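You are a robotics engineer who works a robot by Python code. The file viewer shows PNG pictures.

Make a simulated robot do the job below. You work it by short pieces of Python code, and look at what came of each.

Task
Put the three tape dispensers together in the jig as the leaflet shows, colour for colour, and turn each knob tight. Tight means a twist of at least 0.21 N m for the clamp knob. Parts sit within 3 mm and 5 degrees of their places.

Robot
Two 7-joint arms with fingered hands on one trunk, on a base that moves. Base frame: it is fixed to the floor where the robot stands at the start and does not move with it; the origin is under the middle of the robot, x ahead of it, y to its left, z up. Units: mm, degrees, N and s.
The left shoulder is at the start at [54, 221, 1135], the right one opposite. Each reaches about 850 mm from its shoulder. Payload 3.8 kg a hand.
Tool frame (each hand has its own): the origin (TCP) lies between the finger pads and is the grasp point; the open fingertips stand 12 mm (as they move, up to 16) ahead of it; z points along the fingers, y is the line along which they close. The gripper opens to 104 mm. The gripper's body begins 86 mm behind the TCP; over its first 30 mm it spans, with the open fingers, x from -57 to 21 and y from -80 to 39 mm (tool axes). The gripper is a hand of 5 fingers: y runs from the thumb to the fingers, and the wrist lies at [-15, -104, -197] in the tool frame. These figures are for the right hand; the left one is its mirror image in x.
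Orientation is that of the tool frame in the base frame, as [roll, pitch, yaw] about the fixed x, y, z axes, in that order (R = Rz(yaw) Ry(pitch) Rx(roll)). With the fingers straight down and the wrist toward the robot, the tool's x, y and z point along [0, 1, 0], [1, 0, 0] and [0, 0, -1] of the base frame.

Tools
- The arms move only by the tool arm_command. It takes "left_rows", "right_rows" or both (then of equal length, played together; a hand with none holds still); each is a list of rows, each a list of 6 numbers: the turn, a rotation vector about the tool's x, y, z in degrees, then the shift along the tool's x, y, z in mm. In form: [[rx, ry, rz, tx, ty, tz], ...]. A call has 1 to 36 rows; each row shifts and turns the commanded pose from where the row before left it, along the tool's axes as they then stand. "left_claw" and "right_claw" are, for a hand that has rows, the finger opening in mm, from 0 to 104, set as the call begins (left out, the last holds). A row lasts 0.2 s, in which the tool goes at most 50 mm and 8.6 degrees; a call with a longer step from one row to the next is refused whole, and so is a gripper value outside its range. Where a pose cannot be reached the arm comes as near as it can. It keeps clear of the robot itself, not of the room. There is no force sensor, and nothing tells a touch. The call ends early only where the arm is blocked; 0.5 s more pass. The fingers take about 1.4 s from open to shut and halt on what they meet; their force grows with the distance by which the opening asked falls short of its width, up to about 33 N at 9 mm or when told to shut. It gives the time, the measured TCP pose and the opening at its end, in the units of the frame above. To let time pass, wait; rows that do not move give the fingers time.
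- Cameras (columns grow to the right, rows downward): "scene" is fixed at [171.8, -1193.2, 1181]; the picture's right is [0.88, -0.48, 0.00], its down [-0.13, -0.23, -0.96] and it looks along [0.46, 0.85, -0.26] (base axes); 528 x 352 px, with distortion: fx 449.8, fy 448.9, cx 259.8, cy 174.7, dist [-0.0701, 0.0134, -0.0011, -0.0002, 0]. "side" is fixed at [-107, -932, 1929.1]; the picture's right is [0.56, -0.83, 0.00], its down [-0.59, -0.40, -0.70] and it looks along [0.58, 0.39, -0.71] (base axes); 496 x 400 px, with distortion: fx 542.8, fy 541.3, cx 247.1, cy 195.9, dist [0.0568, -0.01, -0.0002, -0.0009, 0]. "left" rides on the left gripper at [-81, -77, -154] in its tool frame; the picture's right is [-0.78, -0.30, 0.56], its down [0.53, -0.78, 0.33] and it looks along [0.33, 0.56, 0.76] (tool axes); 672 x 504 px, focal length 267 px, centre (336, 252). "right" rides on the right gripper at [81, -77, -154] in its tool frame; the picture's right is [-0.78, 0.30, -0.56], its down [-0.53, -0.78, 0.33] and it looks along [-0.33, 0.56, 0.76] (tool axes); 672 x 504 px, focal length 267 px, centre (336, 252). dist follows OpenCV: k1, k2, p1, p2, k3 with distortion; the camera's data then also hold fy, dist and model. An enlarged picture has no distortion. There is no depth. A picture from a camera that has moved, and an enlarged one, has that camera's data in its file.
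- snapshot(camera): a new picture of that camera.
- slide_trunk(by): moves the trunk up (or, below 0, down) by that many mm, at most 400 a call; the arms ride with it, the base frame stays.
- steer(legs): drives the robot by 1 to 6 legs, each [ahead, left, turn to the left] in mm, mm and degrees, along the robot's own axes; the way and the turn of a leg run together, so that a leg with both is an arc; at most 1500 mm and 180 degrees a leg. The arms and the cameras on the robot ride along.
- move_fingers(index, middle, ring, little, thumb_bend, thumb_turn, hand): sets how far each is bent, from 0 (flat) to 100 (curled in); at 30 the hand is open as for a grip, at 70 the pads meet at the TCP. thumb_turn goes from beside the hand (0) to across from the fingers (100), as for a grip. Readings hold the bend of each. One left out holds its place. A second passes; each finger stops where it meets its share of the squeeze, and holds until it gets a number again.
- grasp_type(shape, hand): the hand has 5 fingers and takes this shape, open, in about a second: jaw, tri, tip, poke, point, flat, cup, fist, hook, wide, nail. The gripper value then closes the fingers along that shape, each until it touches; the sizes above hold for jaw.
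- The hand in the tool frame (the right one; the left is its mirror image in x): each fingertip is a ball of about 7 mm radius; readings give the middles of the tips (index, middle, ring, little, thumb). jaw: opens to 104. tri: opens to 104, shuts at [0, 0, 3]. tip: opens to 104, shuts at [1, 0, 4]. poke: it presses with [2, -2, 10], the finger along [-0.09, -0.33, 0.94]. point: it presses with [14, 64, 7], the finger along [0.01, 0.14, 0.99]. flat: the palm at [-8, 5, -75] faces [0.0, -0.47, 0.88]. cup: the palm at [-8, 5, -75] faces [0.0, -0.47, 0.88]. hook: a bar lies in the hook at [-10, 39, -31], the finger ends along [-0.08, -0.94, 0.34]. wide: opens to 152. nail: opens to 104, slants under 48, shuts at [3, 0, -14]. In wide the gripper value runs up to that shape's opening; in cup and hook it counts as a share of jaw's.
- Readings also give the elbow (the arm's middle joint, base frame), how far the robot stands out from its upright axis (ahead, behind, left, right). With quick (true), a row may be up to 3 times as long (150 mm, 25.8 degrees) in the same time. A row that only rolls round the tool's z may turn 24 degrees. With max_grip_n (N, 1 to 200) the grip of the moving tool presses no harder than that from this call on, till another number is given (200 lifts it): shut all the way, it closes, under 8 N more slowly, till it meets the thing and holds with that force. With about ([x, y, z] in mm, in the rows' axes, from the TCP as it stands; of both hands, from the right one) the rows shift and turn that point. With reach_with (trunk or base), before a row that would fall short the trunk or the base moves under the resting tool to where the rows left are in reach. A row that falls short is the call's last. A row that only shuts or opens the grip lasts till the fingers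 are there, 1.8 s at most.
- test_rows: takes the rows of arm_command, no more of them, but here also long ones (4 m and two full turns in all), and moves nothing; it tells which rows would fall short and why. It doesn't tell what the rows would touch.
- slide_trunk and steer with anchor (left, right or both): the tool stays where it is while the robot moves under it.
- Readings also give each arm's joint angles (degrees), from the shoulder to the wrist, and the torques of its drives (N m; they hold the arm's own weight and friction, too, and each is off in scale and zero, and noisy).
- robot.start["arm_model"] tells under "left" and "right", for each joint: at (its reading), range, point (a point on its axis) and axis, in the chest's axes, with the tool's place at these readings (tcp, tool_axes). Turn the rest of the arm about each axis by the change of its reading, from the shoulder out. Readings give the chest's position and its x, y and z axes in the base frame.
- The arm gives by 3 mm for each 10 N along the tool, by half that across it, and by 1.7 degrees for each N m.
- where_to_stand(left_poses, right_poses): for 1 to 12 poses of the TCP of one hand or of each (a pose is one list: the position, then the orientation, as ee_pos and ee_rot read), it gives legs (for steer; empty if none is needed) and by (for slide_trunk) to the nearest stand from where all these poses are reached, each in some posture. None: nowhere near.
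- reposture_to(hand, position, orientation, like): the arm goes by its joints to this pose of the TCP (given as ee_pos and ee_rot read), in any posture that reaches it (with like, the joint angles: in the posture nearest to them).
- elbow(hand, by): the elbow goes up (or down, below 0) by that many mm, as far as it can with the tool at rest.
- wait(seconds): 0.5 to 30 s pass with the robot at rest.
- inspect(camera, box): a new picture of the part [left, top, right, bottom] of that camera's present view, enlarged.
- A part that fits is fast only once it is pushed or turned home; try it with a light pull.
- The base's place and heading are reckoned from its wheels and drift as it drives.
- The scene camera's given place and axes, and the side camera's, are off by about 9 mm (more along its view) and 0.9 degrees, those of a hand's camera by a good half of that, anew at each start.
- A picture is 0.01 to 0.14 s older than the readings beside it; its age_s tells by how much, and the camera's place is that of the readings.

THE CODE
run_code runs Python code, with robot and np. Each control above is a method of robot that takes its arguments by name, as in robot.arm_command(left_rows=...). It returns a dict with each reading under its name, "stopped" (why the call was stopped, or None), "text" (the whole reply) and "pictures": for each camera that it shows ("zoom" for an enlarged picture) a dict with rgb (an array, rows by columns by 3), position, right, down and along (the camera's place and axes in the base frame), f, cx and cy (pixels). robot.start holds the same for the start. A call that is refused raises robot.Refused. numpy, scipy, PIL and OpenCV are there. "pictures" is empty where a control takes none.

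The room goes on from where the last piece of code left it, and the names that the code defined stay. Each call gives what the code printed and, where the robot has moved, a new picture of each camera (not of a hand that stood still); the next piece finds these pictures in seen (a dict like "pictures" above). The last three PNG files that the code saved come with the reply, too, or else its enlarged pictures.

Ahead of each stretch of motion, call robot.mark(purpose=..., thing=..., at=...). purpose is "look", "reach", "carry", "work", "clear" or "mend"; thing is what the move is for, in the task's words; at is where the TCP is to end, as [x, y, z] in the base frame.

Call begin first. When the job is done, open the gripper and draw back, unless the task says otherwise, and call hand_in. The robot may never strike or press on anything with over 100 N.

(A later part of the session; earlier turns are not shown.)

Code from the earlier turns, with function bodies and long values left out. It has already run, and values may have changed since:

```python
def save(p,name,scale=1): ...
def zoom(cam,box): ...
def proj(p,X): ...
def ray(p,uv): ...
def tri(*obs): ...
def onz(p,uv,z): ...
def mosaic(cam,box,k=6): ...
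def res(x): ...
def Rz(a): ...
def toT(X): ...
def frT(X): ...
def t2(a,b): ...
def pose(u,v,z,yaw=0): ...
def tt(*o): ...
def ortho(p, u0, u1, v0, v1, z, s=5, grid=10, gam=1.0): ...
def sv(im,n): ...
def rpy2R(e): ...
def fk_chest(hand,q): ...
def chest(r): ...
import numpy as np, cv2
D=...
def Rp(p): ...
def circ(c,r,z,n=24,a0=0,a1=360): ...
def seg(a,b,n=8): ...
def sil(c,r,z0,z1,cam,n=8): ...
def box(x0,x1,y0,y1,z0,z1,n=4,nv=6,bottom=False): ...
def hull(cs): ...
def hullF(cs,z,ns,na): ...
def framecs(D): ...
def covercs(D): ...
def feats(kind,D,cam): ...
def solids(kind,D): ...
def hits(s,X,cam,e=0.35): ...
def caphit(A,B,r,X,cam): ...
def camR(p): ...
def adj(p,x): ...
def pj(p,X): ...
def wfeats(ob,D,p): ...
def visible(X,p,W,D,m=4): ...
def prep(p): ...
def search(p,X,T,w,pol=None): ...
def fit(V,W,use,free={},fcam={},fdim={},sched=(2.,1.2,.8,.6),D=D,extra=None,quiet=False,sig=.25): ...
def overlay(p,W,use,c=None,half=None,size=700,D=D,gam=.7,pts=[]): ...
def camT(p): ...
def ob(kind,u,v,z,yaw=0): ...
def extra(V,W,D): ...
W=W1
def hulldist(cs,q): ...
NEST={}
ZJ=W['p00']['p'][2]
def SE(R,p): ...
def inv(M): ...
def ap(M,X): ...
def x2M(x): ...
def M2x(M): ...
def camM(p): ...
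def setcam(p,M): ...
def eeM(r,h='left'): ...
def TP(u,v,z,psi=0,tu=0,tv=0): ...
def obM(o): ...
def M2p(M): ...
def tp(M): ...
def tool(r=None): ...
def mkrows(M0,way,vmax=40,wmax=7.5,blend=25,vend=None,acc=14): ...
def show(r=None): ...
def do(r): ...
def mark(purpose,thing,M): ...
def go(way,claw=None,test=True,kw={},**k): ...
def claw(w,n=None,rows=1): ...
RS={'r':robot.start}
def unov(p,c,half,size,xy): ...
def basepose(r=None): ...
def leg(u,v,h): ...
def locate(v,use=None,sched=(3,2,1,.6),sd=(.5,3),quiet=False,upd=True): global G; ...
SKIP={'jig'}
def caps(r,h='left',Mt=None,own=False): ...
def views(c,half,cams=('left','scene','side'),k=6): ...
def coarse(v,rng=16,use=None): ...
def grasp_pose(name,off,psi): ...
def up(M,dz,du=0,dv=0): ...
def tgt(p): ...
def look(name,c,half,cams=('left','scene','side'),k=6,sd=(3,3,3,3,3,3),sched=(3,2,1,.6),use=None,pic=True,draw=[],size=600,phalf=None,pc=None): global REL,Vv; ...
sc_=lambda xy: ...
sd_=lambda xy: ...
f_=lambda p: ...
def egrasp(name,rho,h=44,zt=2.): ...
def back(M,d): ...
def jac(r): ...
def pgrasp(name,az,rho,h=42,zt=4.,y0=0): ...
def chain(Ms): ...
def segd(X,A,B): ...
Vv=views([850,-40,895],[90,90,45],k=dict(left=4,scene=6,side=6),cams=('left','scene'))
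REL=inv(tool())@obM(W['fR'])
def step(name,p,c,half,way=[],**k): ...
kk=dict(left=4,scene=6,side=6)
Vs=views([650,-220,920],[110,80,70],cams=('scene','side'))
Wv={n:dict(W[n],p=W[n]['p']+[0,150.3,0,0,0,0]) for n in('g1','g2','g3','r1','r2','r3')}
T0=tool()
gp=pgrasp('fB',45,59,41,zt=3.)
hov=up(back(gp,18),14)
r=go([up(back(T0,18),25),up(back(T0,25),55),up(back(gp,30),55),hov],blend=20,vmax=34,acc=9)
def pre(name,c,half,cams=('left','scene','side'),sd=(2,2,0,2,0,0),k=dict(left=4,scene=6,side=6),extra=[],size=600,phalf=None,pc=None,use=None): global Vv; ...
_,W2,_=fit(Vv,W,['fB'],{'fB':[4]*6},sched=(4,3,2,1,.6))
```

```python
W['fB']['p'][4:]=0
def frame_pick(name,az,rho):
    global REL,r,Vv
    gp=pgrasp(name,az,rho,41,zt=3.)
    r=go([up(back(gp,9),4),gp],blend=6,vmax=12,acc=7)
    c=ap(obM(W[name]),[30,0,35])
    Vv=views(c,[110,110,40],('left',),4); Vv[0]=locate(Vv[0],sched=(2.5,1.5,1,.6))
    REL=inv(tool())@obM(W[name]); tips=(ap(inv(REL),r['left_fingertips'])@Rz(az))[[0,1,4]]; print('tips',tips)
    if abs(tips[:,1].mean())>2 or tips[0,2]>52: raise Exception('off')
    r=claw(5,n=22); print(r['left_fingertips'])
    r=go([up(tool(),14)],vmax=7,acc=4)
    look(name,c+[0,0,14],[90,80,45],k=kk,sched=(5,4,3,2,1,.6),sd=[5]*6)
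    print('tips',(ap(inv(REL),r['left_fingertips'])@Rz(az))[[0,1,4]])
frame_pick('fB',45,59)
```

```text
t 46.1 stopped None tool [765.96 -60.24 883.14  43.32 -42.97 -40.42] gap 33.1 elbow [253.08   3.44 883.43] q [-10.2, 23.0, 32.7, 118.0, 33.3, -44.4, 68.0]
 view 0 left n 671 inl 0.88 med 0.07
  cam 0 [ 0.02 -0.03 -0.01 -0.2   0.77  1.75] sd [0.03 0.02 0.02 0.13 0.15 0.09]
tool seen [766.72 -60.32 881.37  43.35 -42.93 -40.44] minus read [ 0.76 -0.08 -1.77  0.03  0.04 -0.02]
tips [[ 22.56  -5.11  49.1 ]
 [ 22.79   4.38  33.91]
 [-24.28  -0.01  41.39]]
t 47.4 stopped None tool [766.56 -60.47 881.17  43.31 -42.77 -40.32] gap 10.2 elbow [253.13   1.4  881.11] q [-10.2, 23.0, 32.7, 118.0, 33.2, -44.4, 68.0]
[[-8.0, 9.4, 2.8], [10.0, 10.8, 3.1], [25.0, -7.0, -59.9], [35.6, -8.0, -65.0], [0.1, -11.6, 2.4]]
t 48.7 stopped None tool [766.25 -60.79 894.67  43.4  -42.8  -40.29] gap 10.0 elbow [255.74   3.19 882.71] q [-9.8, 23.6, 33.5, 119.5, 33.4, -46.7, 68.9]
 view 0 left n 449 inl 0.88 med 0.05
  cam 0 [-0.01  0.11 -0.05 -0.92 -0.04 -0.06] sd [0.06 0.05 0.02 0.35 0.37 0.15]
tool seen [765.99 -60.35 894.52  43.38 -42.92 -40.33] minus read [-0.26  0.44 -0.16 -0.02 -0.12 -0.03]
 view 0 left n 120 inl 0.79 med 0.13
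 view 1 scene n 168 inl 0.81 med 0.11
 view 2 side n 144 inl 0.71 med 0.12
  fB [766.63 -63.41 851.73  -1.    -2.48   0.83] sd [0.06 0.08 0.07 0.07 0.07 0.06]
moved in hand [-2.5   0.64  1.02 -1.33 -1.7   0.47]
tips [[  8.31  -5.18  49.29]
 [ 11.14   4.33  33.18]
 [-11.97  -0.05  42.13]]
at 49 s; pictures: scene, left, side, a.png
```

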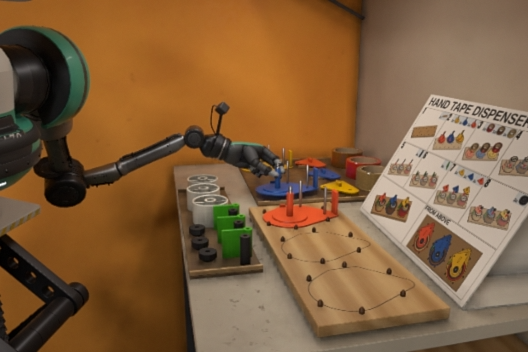

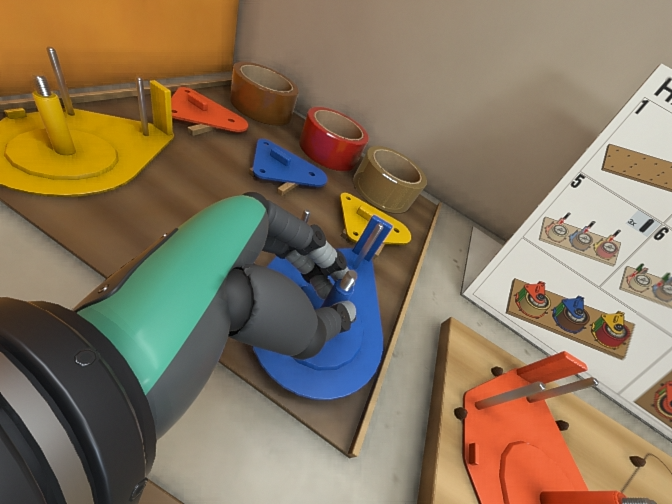

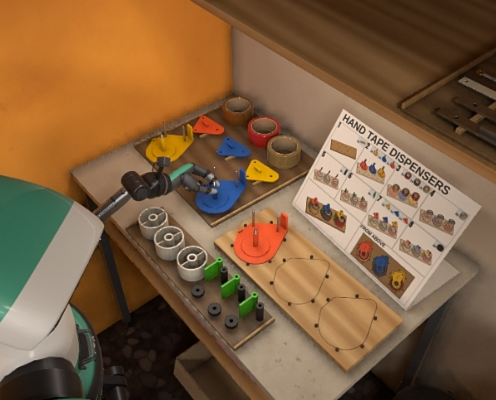

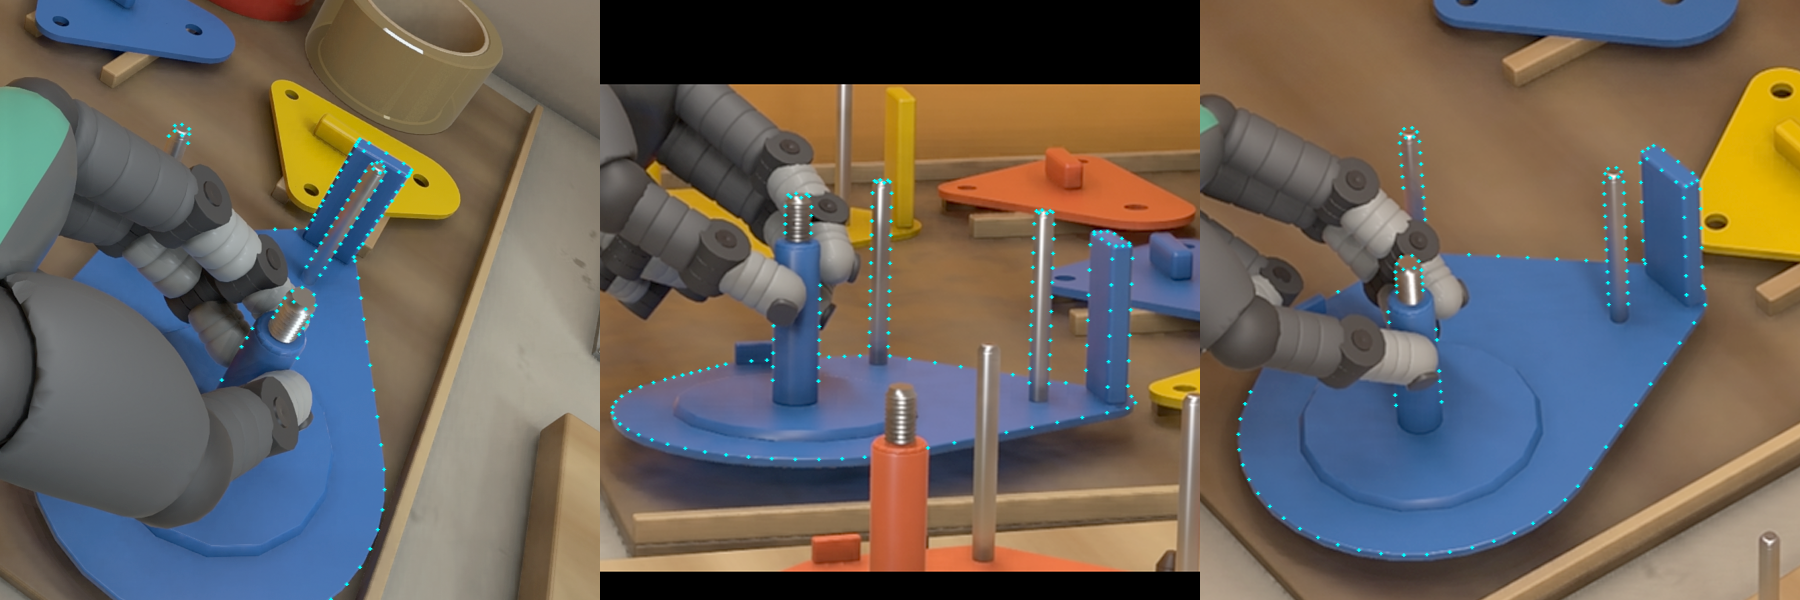

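```python
def nestgoal(c): return np.array([*NEST[c][:2],ZJ,NEST[c][2],0,0])
g=nestgoal('B'); T0=tool(); T1=tgt(g); mark('carry','blue frame',T1)
r=step('fB',g+[0,0,17,0,0,0],[760,-414,890],[100,90,45],way=[up(T0,93,-5,-30),up(T1,93,0,25),up(T1,55)],vmax=36,acc=9,blend=25,k=kk,sched=(4,3,2,1,.6))
```

```text
t 52.8 stopped None tool [ 739.31 -412.39  911.06   42.57  -40.54  -41.07] gap 8.8 elbow [ 364.04 -120.27  861.88] q [20.6, 12.6, -28.5, 116.4, -30.2, -73.3, 113.2]
 view 0 left n 257 inl 0.74 med 0.10
  cam 0 [ 0.02 -0.06 -0.09  1.55  0.86 -0.38] sd [0.1  0.07 0.04 0.29 0.44 0.13]
tool seen [ 739.16 -414.05  911.27   42.69  -40.48  -41.14] minus read [-0.15 -1.66  0.21  0.12  0.05 -0.07]
 view 0 left n 115 inl 0.43 med 0.23
 view 1 scene n 167 inl 0.53 med 0.14
 view 2 side n 138 inl 0.38 med 0.29
  fB [ 741.94 -418.44  867.02    1.18   -2.91   -3.35] sd [0.08 0.11 0.1  0.09 0.11 0.1 ]
moved in hand [-3.03 -3.17  1.48  1.41 -3.27 -1.38]
arm: asked [ -25.81 -352.21   18.51   -0.15    2.7    -1.02] error [-1.02 -1.48 -1.76 -0.55 -0.27  0.21]
part error [ 0.48 -4.69 -3.14  1.03 -2.91 -3.35]
torques [9.16, -1.45, 3.09, 6.22, -0.87, 0.82, -0.11]
at 53 s; pictures: scene, left, side, a.png
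```

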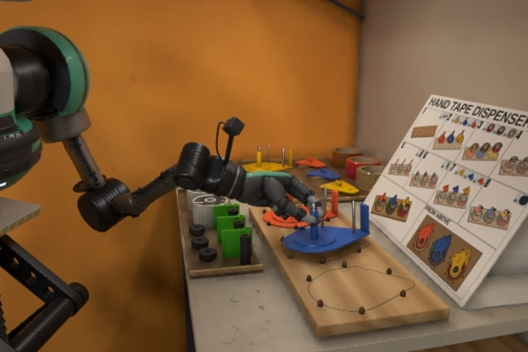

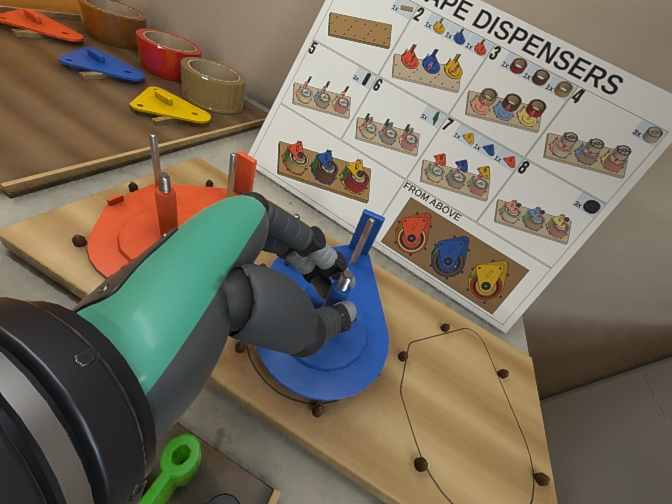

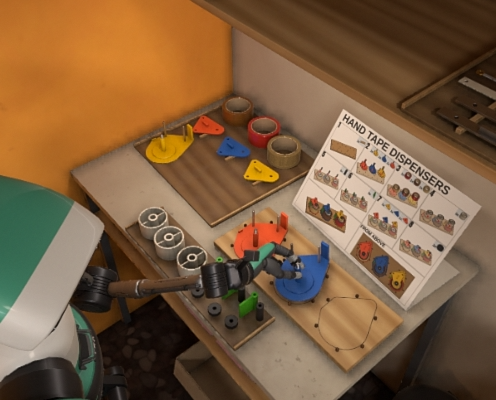

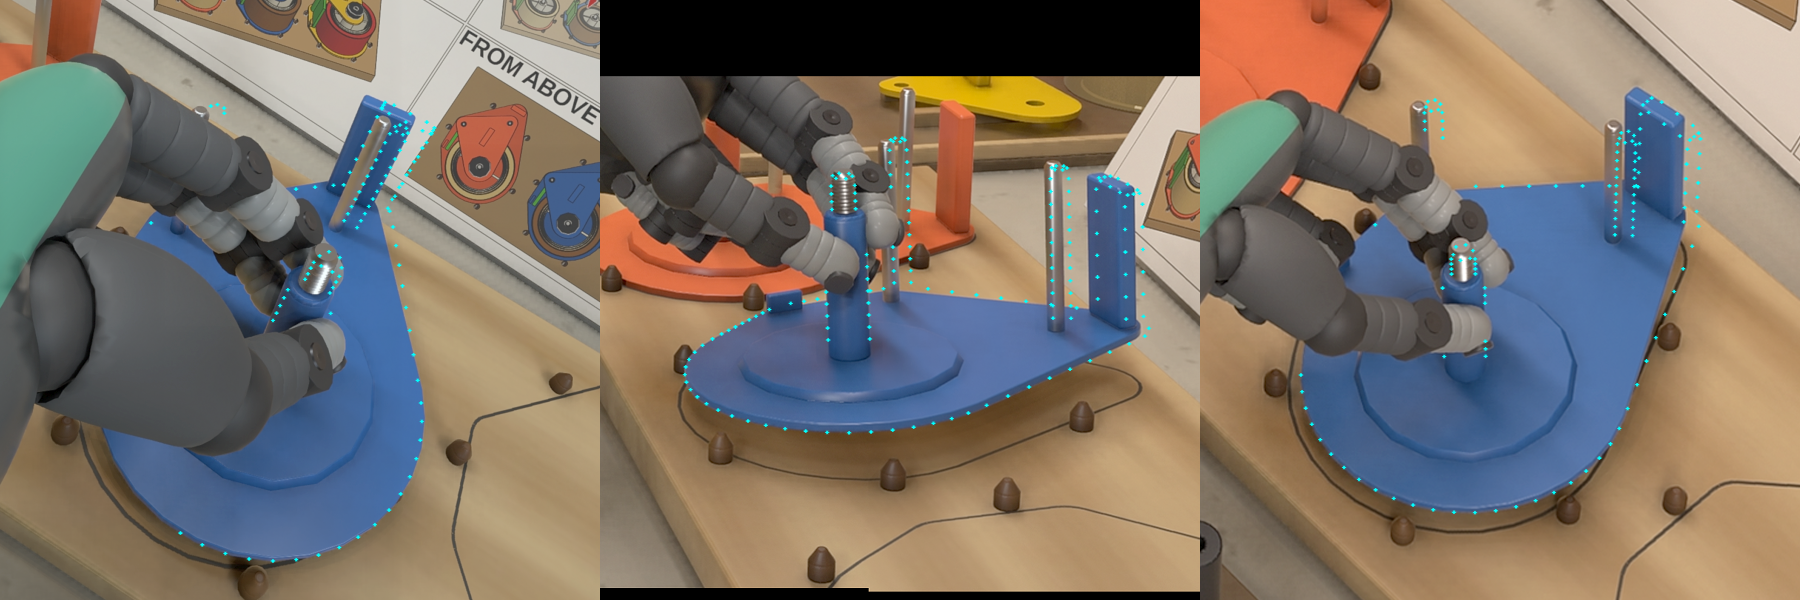

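```python
def score(V,Wd,name):
    s=0;n=0
    for p in V:
        X,T=wfeats(Wd[name],D,p); ok=visible(X,p,Wd,D)
        if ok.sum()<2: continue
        k=p['f']/np.mean((X[ok]-p['position'])@p['along']); q,nn,wt=search(p,X[ok],T[ok],max(2,round(.7*k))); d=np.abs(((pj(p,X[ok])-q)*nn).sum(1))/k
        s+=(wt*np.exp(-(d/.35)**2)).sum(); n+=ok.sum()
    return s/max(n,1)
def refit(name,V=None,n=10,spread=(2,2,2,2,2,2),about=(0,0,40),sd=(6,)*6,held=True,sched=(4,3,2,1,.6)):
    global REL
    V=V or Vv; rng=np.random.default_rng(1); M0_=obM(W[name]); best=(-1,None); A=SE(np.eye(3),about)
    for i in range(n):
        e=rng.normal(size=6)*np.array(spread)*(i>0)
        W1=dict(W); W1[name]=dict(W[name],p=M2p(M0_@A@SE(Rp(e),e[:3])@inv(A)))
        _,W2,_=fit(V,W1,[name],{name:sd},sched=sched,quiet=True); s=score(V,W2,name)
        if s>best[0]: best=(s,W2[name])
    W[name]=best[1]; print('refit',name,W[name]['p'],'score %.2f'%best[0])
    if held: REL=inv(tool())@obM(W[name])
def pic(names,c,half,size=600,V=None,fn='a.png'): sv(np.hstack([overlay(x,W,names,c=c,half=half,size=size) for x in (V or Vv)]),fn)
refit('fB'); pic(['fB'],[760,-414,890],100)
print('tips',(ap(inv(REL),RS['r']['left_fingertips'])@Rz(45))[[0,1,4]],RS['r']['left_fingertips'])
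out=np.vstack([f[0] for f in hullF(framecs(D),0,8,[24,8,4,2])]); ow=ap(obM(W['fB']),out); print('lowest',ow[np.argmin(ow[:,2])])
```

```text
refit fB [ 742.02 -418.47  867.75    4.84   -4.74   -2.59] score 0.72
tips [[  6.42  -8.47  49.06]
 [ 10.88   3.06  36.97]
 [-11.94   0.57  42.58]] [[-9.2, 7.7, 4.2], [7.8, 10.1, 2.2], [25.2, -3.6, -65.5], [36.5, -5.9, -71.0], [-0.8, -11.9, 1.8]]
lowest [ 731.77 -355.26  862.04]
at 53 s; pictures: a.png
```

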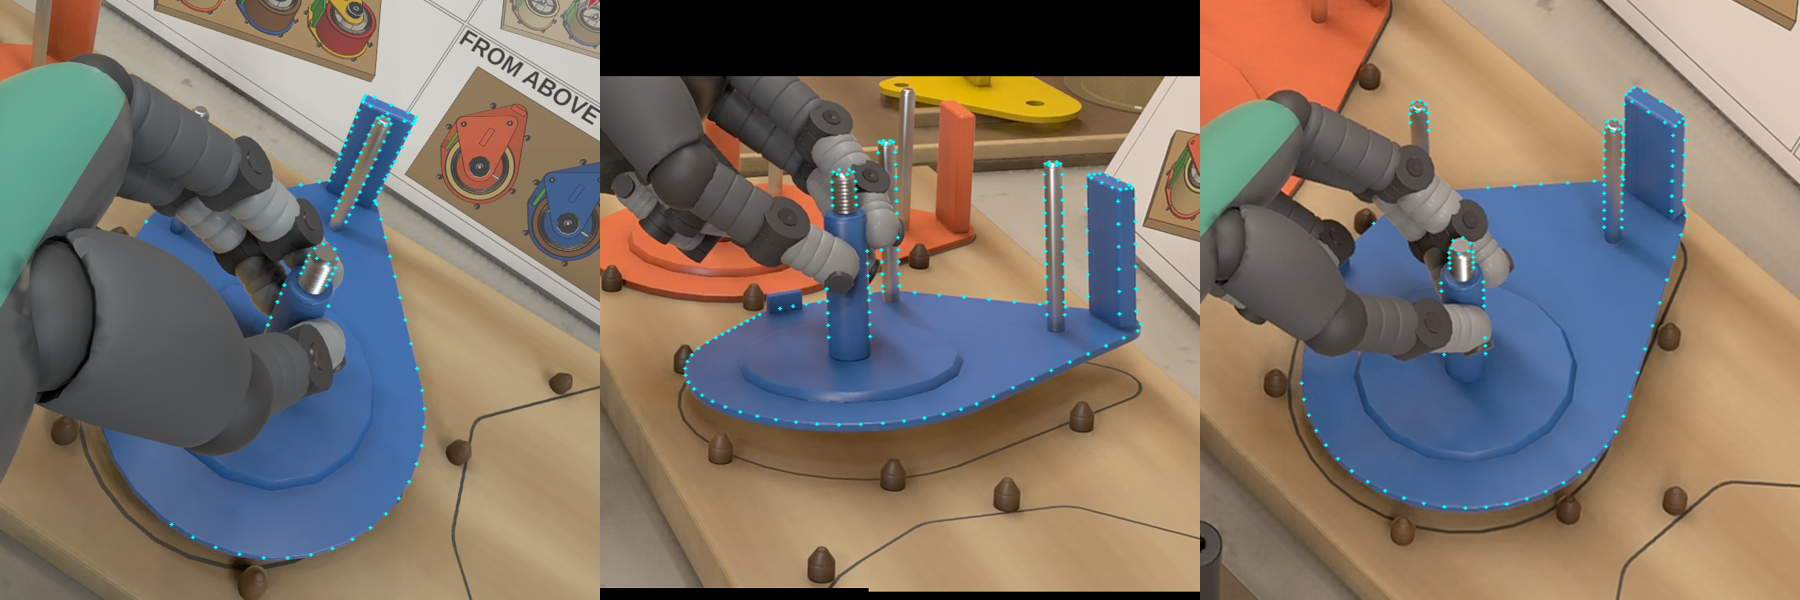

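```python
r=step('fB',g+[0,0,7,0,0,0],[760,-414,885],[100,90,45],way=[tgt(g+[0,0,13,0,0,0])],vmax=14,acc=12,blend=4,k=kk,sched=(4,3,2,1,.6))
refit('fB',n=5); pic(['fB'],[760,-414,890],100); print('tips',(ap(inv(REL),RS['r']['left_fingertips'])@Rz(45))[[0,1,4]])
```

```text
t 53.9 stopped None tool [ 741.21 -413.98  904.37   37.72  -39.1   -35.57] gap 7.9 elbow [ 374.46 -114.62  866.55] q [22.1, 14.7, -27.7, 116.5, -23.9, -74.1, 106.4]
 view 0 left n 304 inl 0.68 med 0.10
  cam 0 [-0.01  0.07  0.07 -1.08 -0.58 -0.94] sd [0.09 0.06 0.04 0.26 0.41 0.12]
tool seen [ 740.55 -413.    905.15   37.63  -39.16  -35.51] minus read [-0.66  0.97  0.78 -0.1  -0.06  0.06]
 view 0 left n 111 inl 0.92 med 0.14
 view 1 scene n 157 inl 0.90 med 0.07
 view 2 side n 130 inl 0.78 med 0.16
  fB [ 741.52 -414.6   861.68    1.48   -1.3    -0.42] sd [0.07 0.08 0.08 0.06 0.07 0.07]
moved in hand [-1.   -0.3   0.93  0.06 -0.49  0.35]
arm: asked [ 1.48  1.18 -7.29 -5.53  1.35  6.04] error [-0.09 -0.14  1.16  0.47 -0.03 -0.41]
part error [ 0.06 -0.85  1.52  1.33 -1.3  -0.42]
torques [9.02, -0.47, 3.61, 6.42, -0.85, 0.79, -0.11]
refit fB [ 741.52 -414.6   861.68    1.48   -1.3    -0.41] score 0.74
tips [[  6.16  -8.96  48.63]
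 [ 10.91   2.69  36.77]
 [-12.86   0.9   42.33]]
at 54 s; pictures: scene, left, side, a.png
```

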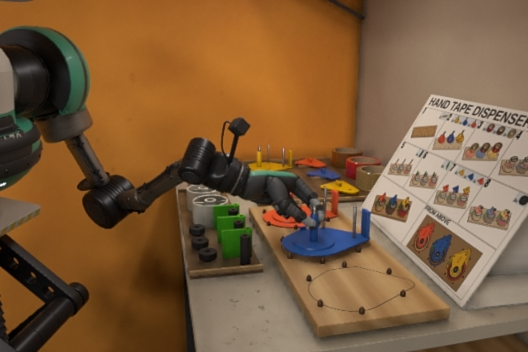

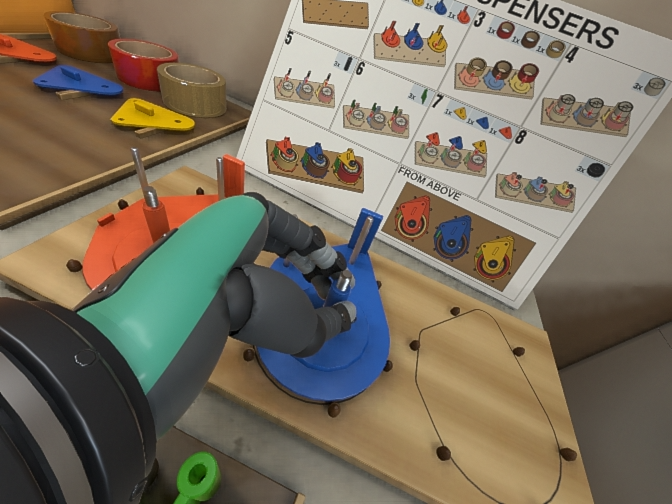

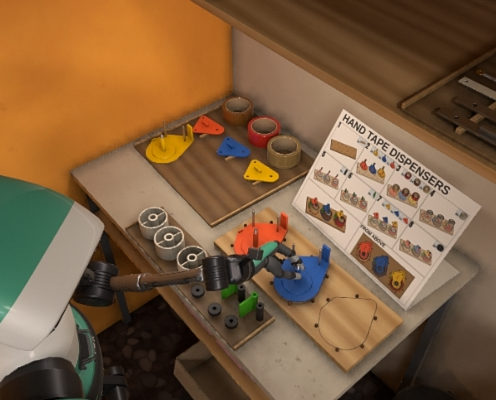

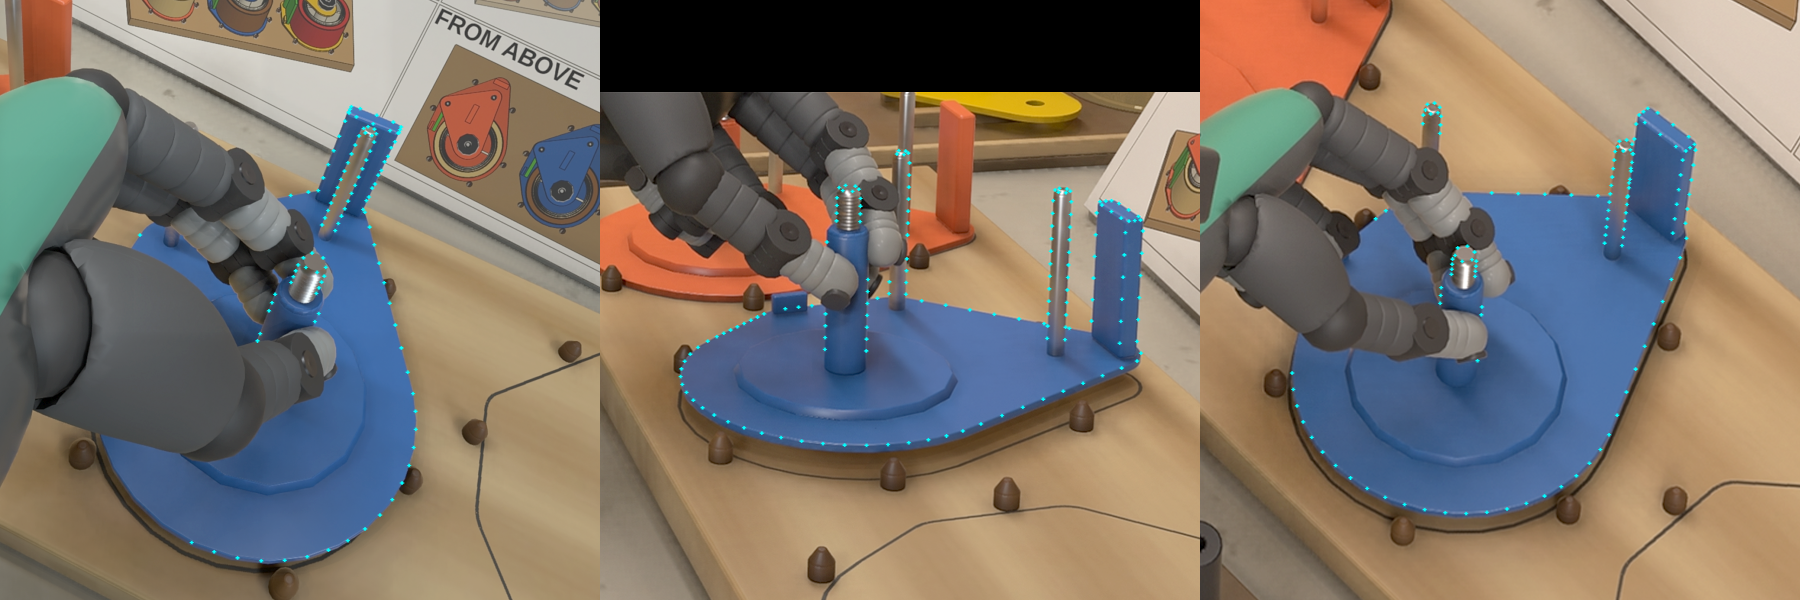

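```python
r=step('fB',g+[0,0,-0.3,0,0,0],[760,-414,880],[100,90,40],way=[tgt(g+[0,0,5,0,0,0])],vmax=6,acc=5,blend=2,k=kk)
```

```text
t 55.0 stopped None tool [ 738.94 -413.58  897.25   36.18  -38.74  -33.94] gap 8.9 elbow [ 372.69 -107.48  863.87] q [21.9, 15.2, -27.9, 115.9, -23.0, -73.4, 105.2]
 view 0 left n 290 inl 0.76 med 0.11
  cam 0 [ 0.06 -0.04  0.07  0.41 -0.15  0.96] sd [0.09 0.06 0.03 0.24 0.39 0.12]
tool seen [ 739.93 -413.58  896.84   36.13  -38.66  -33.95] minus read [ 0.99 -0.01 -0.41 -0.05  0.08 -0.01]
 view 0 left n 110 inl 0.96 med 0.13
 view 1 scene n 160 inl 0.89 med 0.10
 view 2 side n 124 inl 0.85 med 0.12
  fB [ 740.77 -413.9   853.25    0.69   -0.04   -0.02] sd [0.07 0.08 0.09 0.06 0.08 0.07]
moved in hand [-0.11 -0.21  0.49  0.34  0.26 -0.09]
arm: asked [ 0.27 -0.12 -8.79 -1.61  0.38  1.43] error [-0.89 -0.46  0.48  0.11  0.12  0.13]
part error [-0.7  -0.16  0.39  0.55 -0.04 -0.02]
torques [7.82, 0.15, 3.4, 5.22, -0.52, 0.27, -0.21]
at 55 s; pictures: scene, left, side, a.png
```

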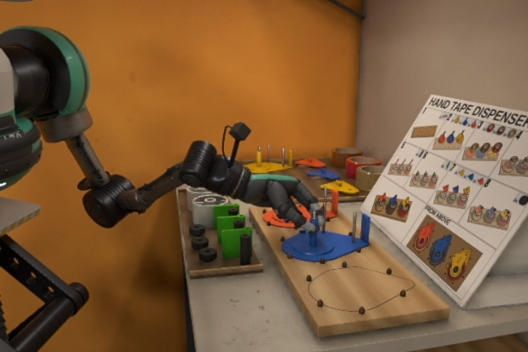

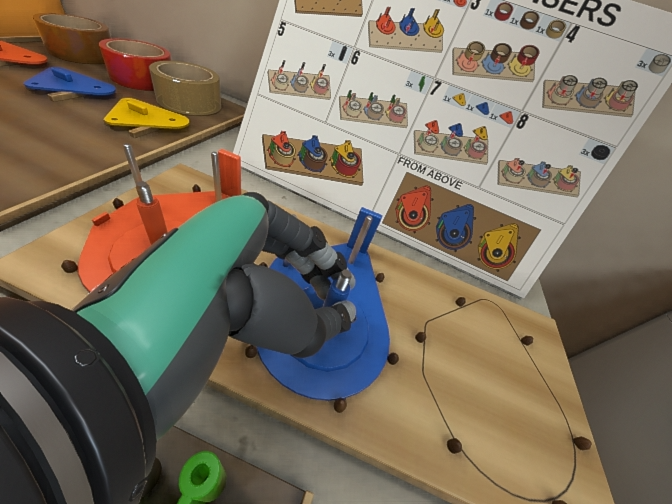

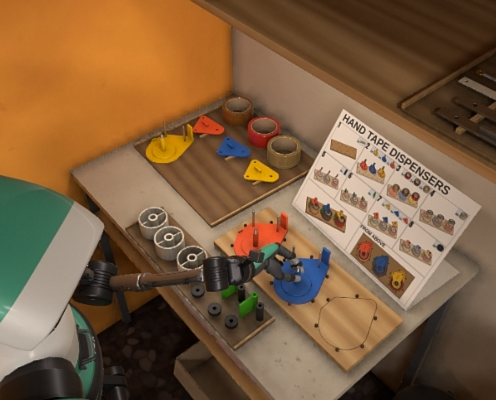

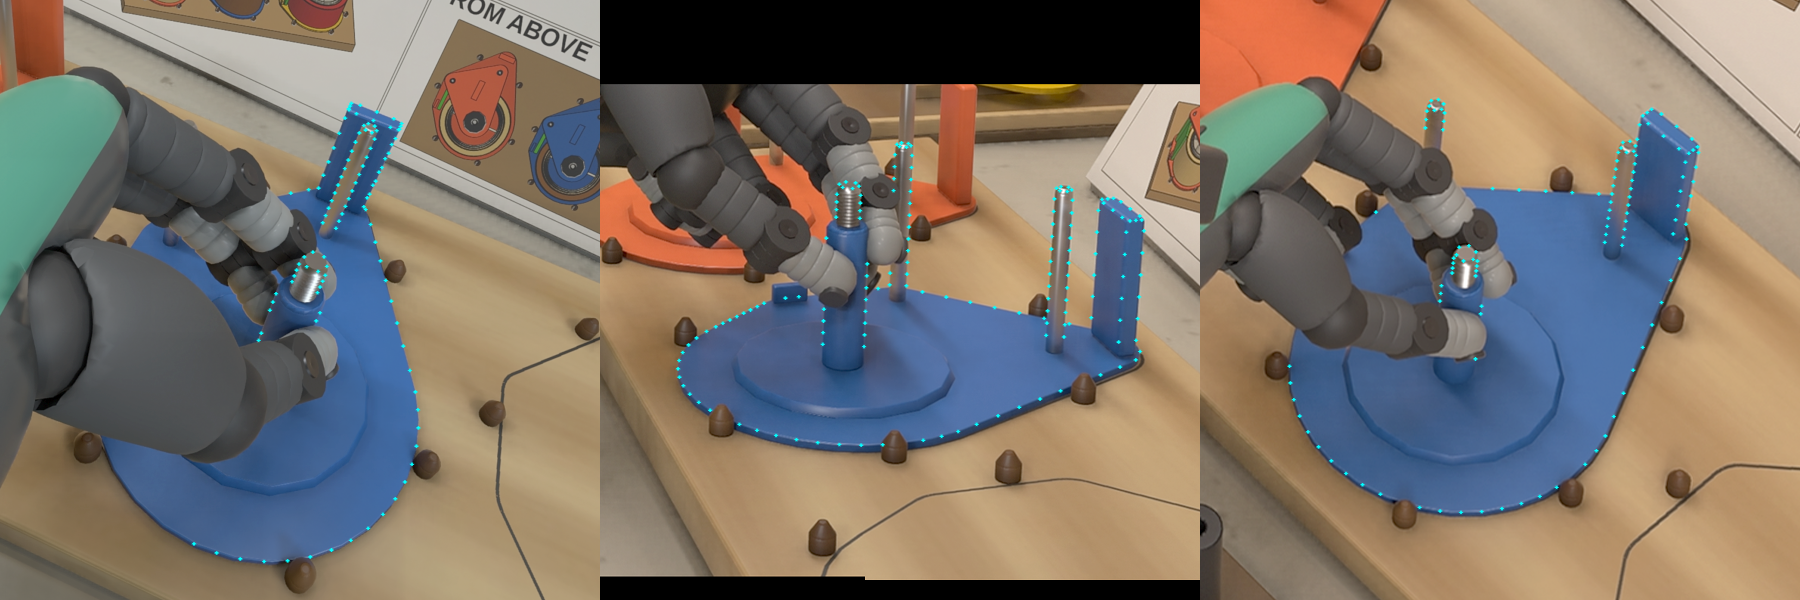

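```python
T0=tool(); mark('clear','blue frame',up(back(T0,15),50))
r=claw(32)
gp=pgrasp('fY',65,66,42,zt=4.); hov=up(back(gp,20),14)
mark('reach','yellow frame',gp)
r=go([up(back(T0,18),25),up(back(T0,25),68),up(back(gp,40),85,-15,-250),up(back(gp,35),50,0,-10),hov],blend=22,vmax=42,acc=10)
pre('fY',[800,200,870],[110,110,40],phalf=90); print('arm error',tp(tool())-tp(hov))
```

```text
t 56.7 stopped None tool [ 738.9  -413.26  896.54   36.07  -38.57  -33.92] gap 33.7 elbow [ 373.75 -107.37  863.78] q [21.9, 15.2, -27.9, 115.9, -23.0, -73.5, 105.2]
t 61.4 stopped None tool [760.81 221.52 904.78  62.34 -30.62 -58.56] gap 33.7 elbow [238.36 109.95 978.46] q [-31.8, 44.4, 52.3, 89.7, 66.1, -20.1, 65.7]
 view 0 left n 606 inl 0.84 med 0.10
  cam 0 [ 0.09  0.07 -0.1  -0.34 -0.07 -0.92] sd [0.03 0.03 0.02 0.19 0.19 0.22]
tool seen [760.23 221.61 905.51  62.39 -30.61 -58.71] minus read [-0.59  0.09  0.73  0.05  0.01 -0.16]
 view 0 left n 122 inl 0.86 med 0.12
 view 1 scene n 179 inl 0.81 med 0.12
 view 2 side n 174 inl 0.83 med 0.09
  fY [778.28 210.26 838.09  -2.47   0.     0.  ] sd [0.05 0.06 0.06]
arm error [ 1.47  1.24  1.66 -0.2  -0.23 -0.12]
at 61 s; pictures: scene, left, side, a.png
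```

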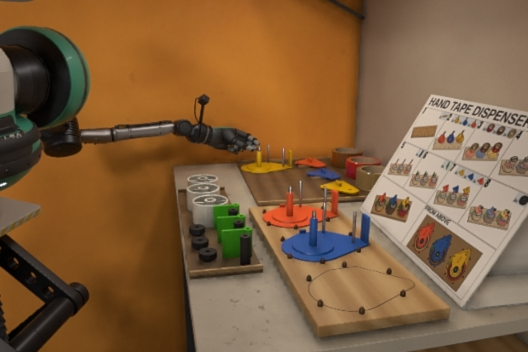

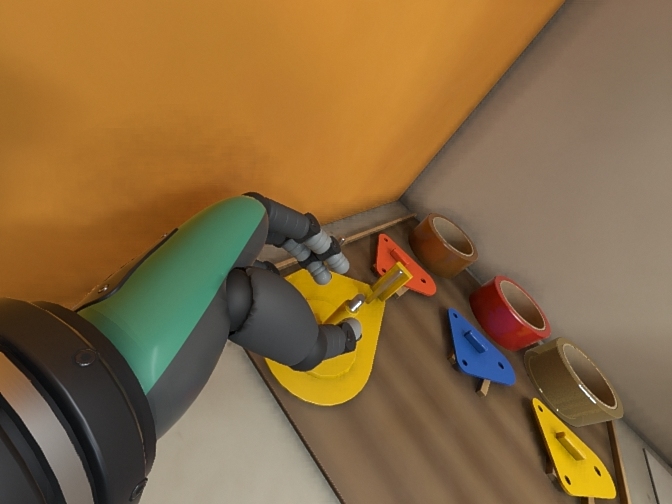

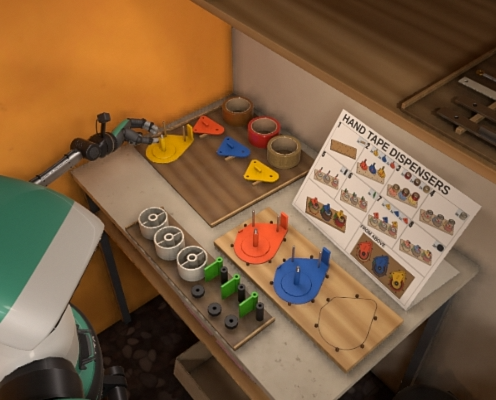

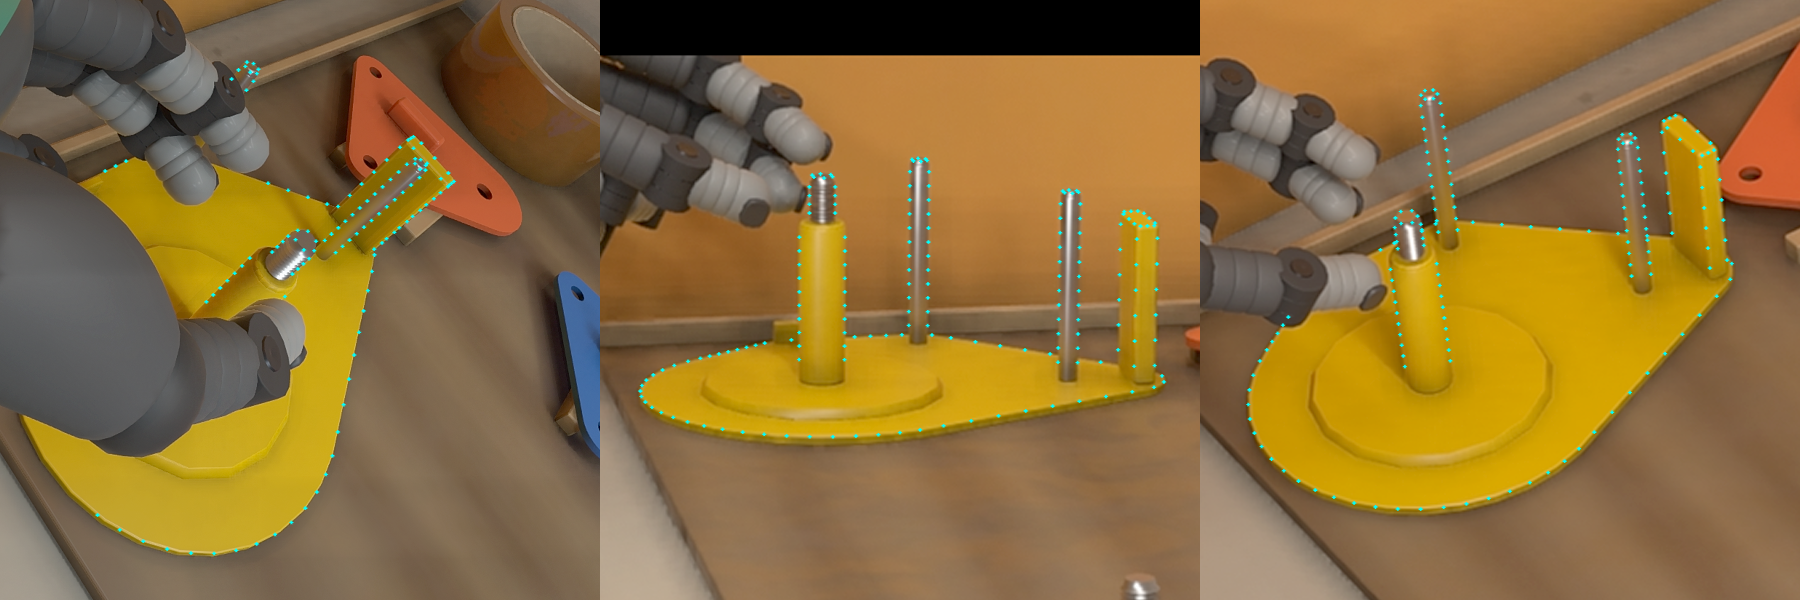

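```python
name='fY';az=65
gp=pgrasp(name,az,66,41.5,zt=4.)
r=go([up(back(gp,9),4),gp],blend=6,vmax=12,acc=7)
c=ap(obM(W[name]),[30,0,35])
Vv=views(c,[110,110,40],('left',),4); Vv[0]=locate(Vv[0],sched=(2.5,1.5,1,.6))
REL=inv(tool())@obM(W[name]); tips=(ap(inv(REL),r['left_fingertips'])@Rz(az))[[0,1,4]]; print('tips',tips)
assert abs(tips[:,1].mean()-.6)<1.6 and tips[0,2]<52.3
r=claw(6,n=15); print(r['left_fingertips'])
r=go([up(tool(),14)],vmax=8,acc=5)
look(name,c+[0,0,14],[90,80,45],k=kk,sched=(5,4,3,2,1,.6),sd=[5]*6)
print('tips',(ap(inv(REL),r['left_fingertips'])@Rz(az))[[0,1,4]])
```

```text
t 62.5 stopped None tool [777.34 210.51 881.05  62.38 -30.48 -58.78] gap 33.7 elbow [252.04 101.51 970.62] q [-27.2, 45.3, 46.4, 86.3, 62.2, -17.4, 67.8]
 view 0 left n 605 inl 0.86 med 0.08
  cam 0 [-0.09  0.03 -0.09 -0.81 -1.35  0.18] sd [0.03 0.03 0.02 0.16 0.16 0.21]
tool seen [777.33 211.74 881.29  62.46 -30.57 -58.79] minus read [-0.01  1.23  0.24  0.08 -0.08 -0.  ]
tips [[ 24.16  -5.6   49.71]
 [ 23.78   2.31  34.95]
 [-23.43  -0.85  41.91]]
Traceback (most recent call last):
  File "code53", line 8, in <module>
    assert abs(tips[:,1].mean()-.6)<1.6 and tips[0,2]<52.3
           ^^^^^^^^^^^^^^^^^^^^^^^^^^^^^^^^^^^^^^^^^^^^^^^
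AssertionError
at 63 s; pictures: scene, left, side, 604_zoom.png, 605_zoom.png, 606_zoom.png
```

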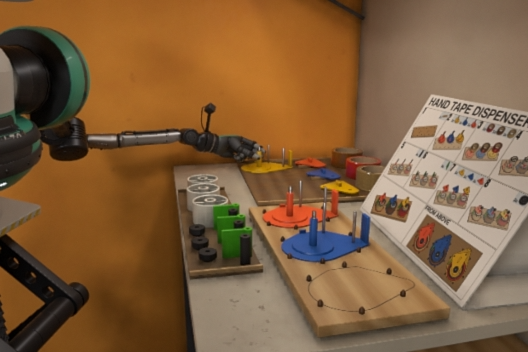

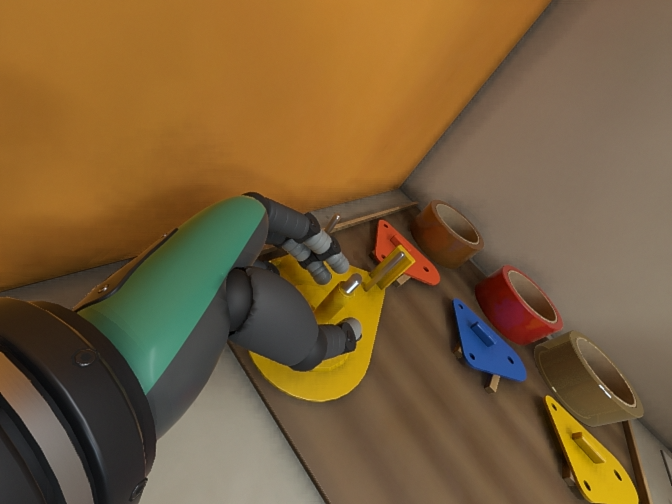

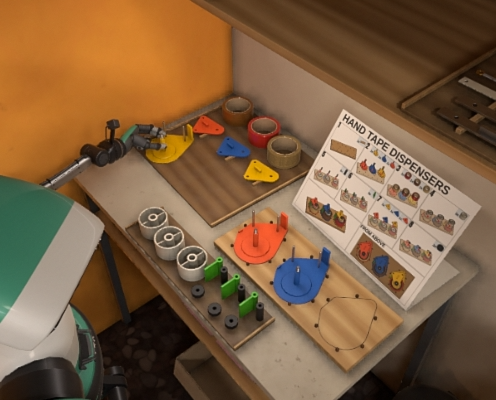

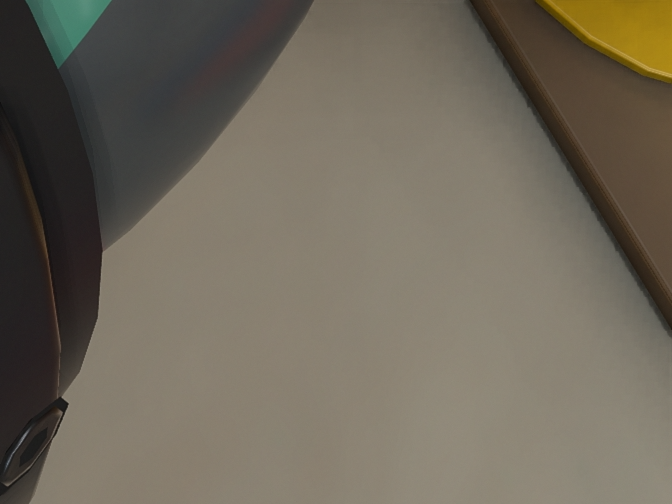

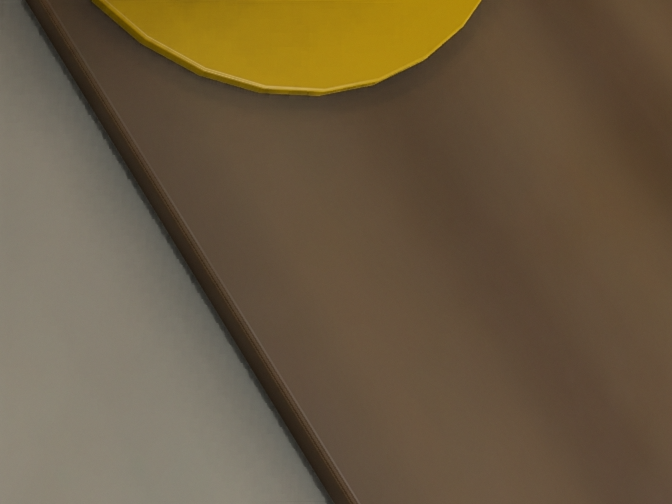

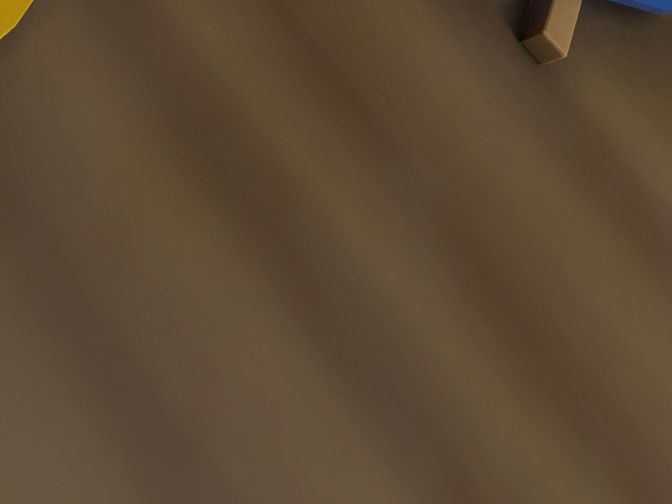

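```python
print(r['left_fingertips'])
r=do(robot.arm_command(left_rows=[[0,0,0,0,0,-1.6],[0]*6],left_claw=6,max_grip_n=15)); print(r['left_fingertips'])
REL=inv(tool())@obM(W[name])
r=go([up(tool(),14)],vmax=8,acc=5)
look(name,c+[0,0,14],[90,80,45],k=kk,sched=(5,4,3,2,1,.6),sd=[5]*6)
print('tips',(ap(inv(REL),r['left_fingertips'])@Rz(az))[[0,1,4]],r['left_fingertips'])
```

```text
[[-8.8, 23.3, 3.9], [7.9, 22.9, 2.6], [24.6, -7.1, -56.0], [35.7, -10.1, -62.0], [0.2, -24.3, 2.7]]
t 63.4 stopped None tool [776.14 213.69 882.58  62.57 -30.59 -58.77] gap 10.5 elbow [252.73  98.11 975.41] q [-27.4, 45.1, 46.7, 86.5, 62.2, -17.6, 67.9]
[[-9.0, 10.4, 3.7], [8.7, 12.2, 4.4], [24.6, -7.1, -56.0], [35.7, -10.1, -62.0], [0.3, -15.1, 3.2]]
t 64.3 stopped None tool [774.82 213.14 896.08  62.64 -30.61 -58.76] gap 11.1 elbow [251.16 103.17 974.7 ] q [-27.8, 44.9, 48.8, 88.2, 61.2, -19.9, 68.9]
 view 0 left n 414 inl 0.34 med 0.22
  cam 0 [-0.5   0.24  0.   -2.06 -3.18 -0.88] sd [0.09 0.1  0.07 0.58 0.62 0.5 ]
tool seen [773.63 214.84 897.14  62.5  -31.21 -58.5 ] minus read [-1.19  1.7   1.06 -0.13 -0.59  0.27]
 view 0 left n 118 inl 0.41 med 0.23
 view 1 scene n 174 inl 0.66 med 0.20
 view 2 side n 154 inl 0.58 med 0.20
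  fY [777.33 212.19 849.36  -4.23  -0.5   -0.8 ] sd [0.08 0.12 0.1  0.08 0.1  0.08]
moved in hand [-0.   -0.99 -1.39  1.67  1.24 -3.29]
tips [[  9.49  -3.24  53.39]
 [ 11.88   4.42  38.7 ]
 [-11.69   1.85  47.33]] [[-8.1, 8.8, 4.2], [8.4, 11.5, 3.4], [24.8, -5.8, -62.8], [36.2, -7.9, -68.4], [-0.1, -12.2, 1.7]]
at 64 s; pictures: scene, left, side, a.png
```

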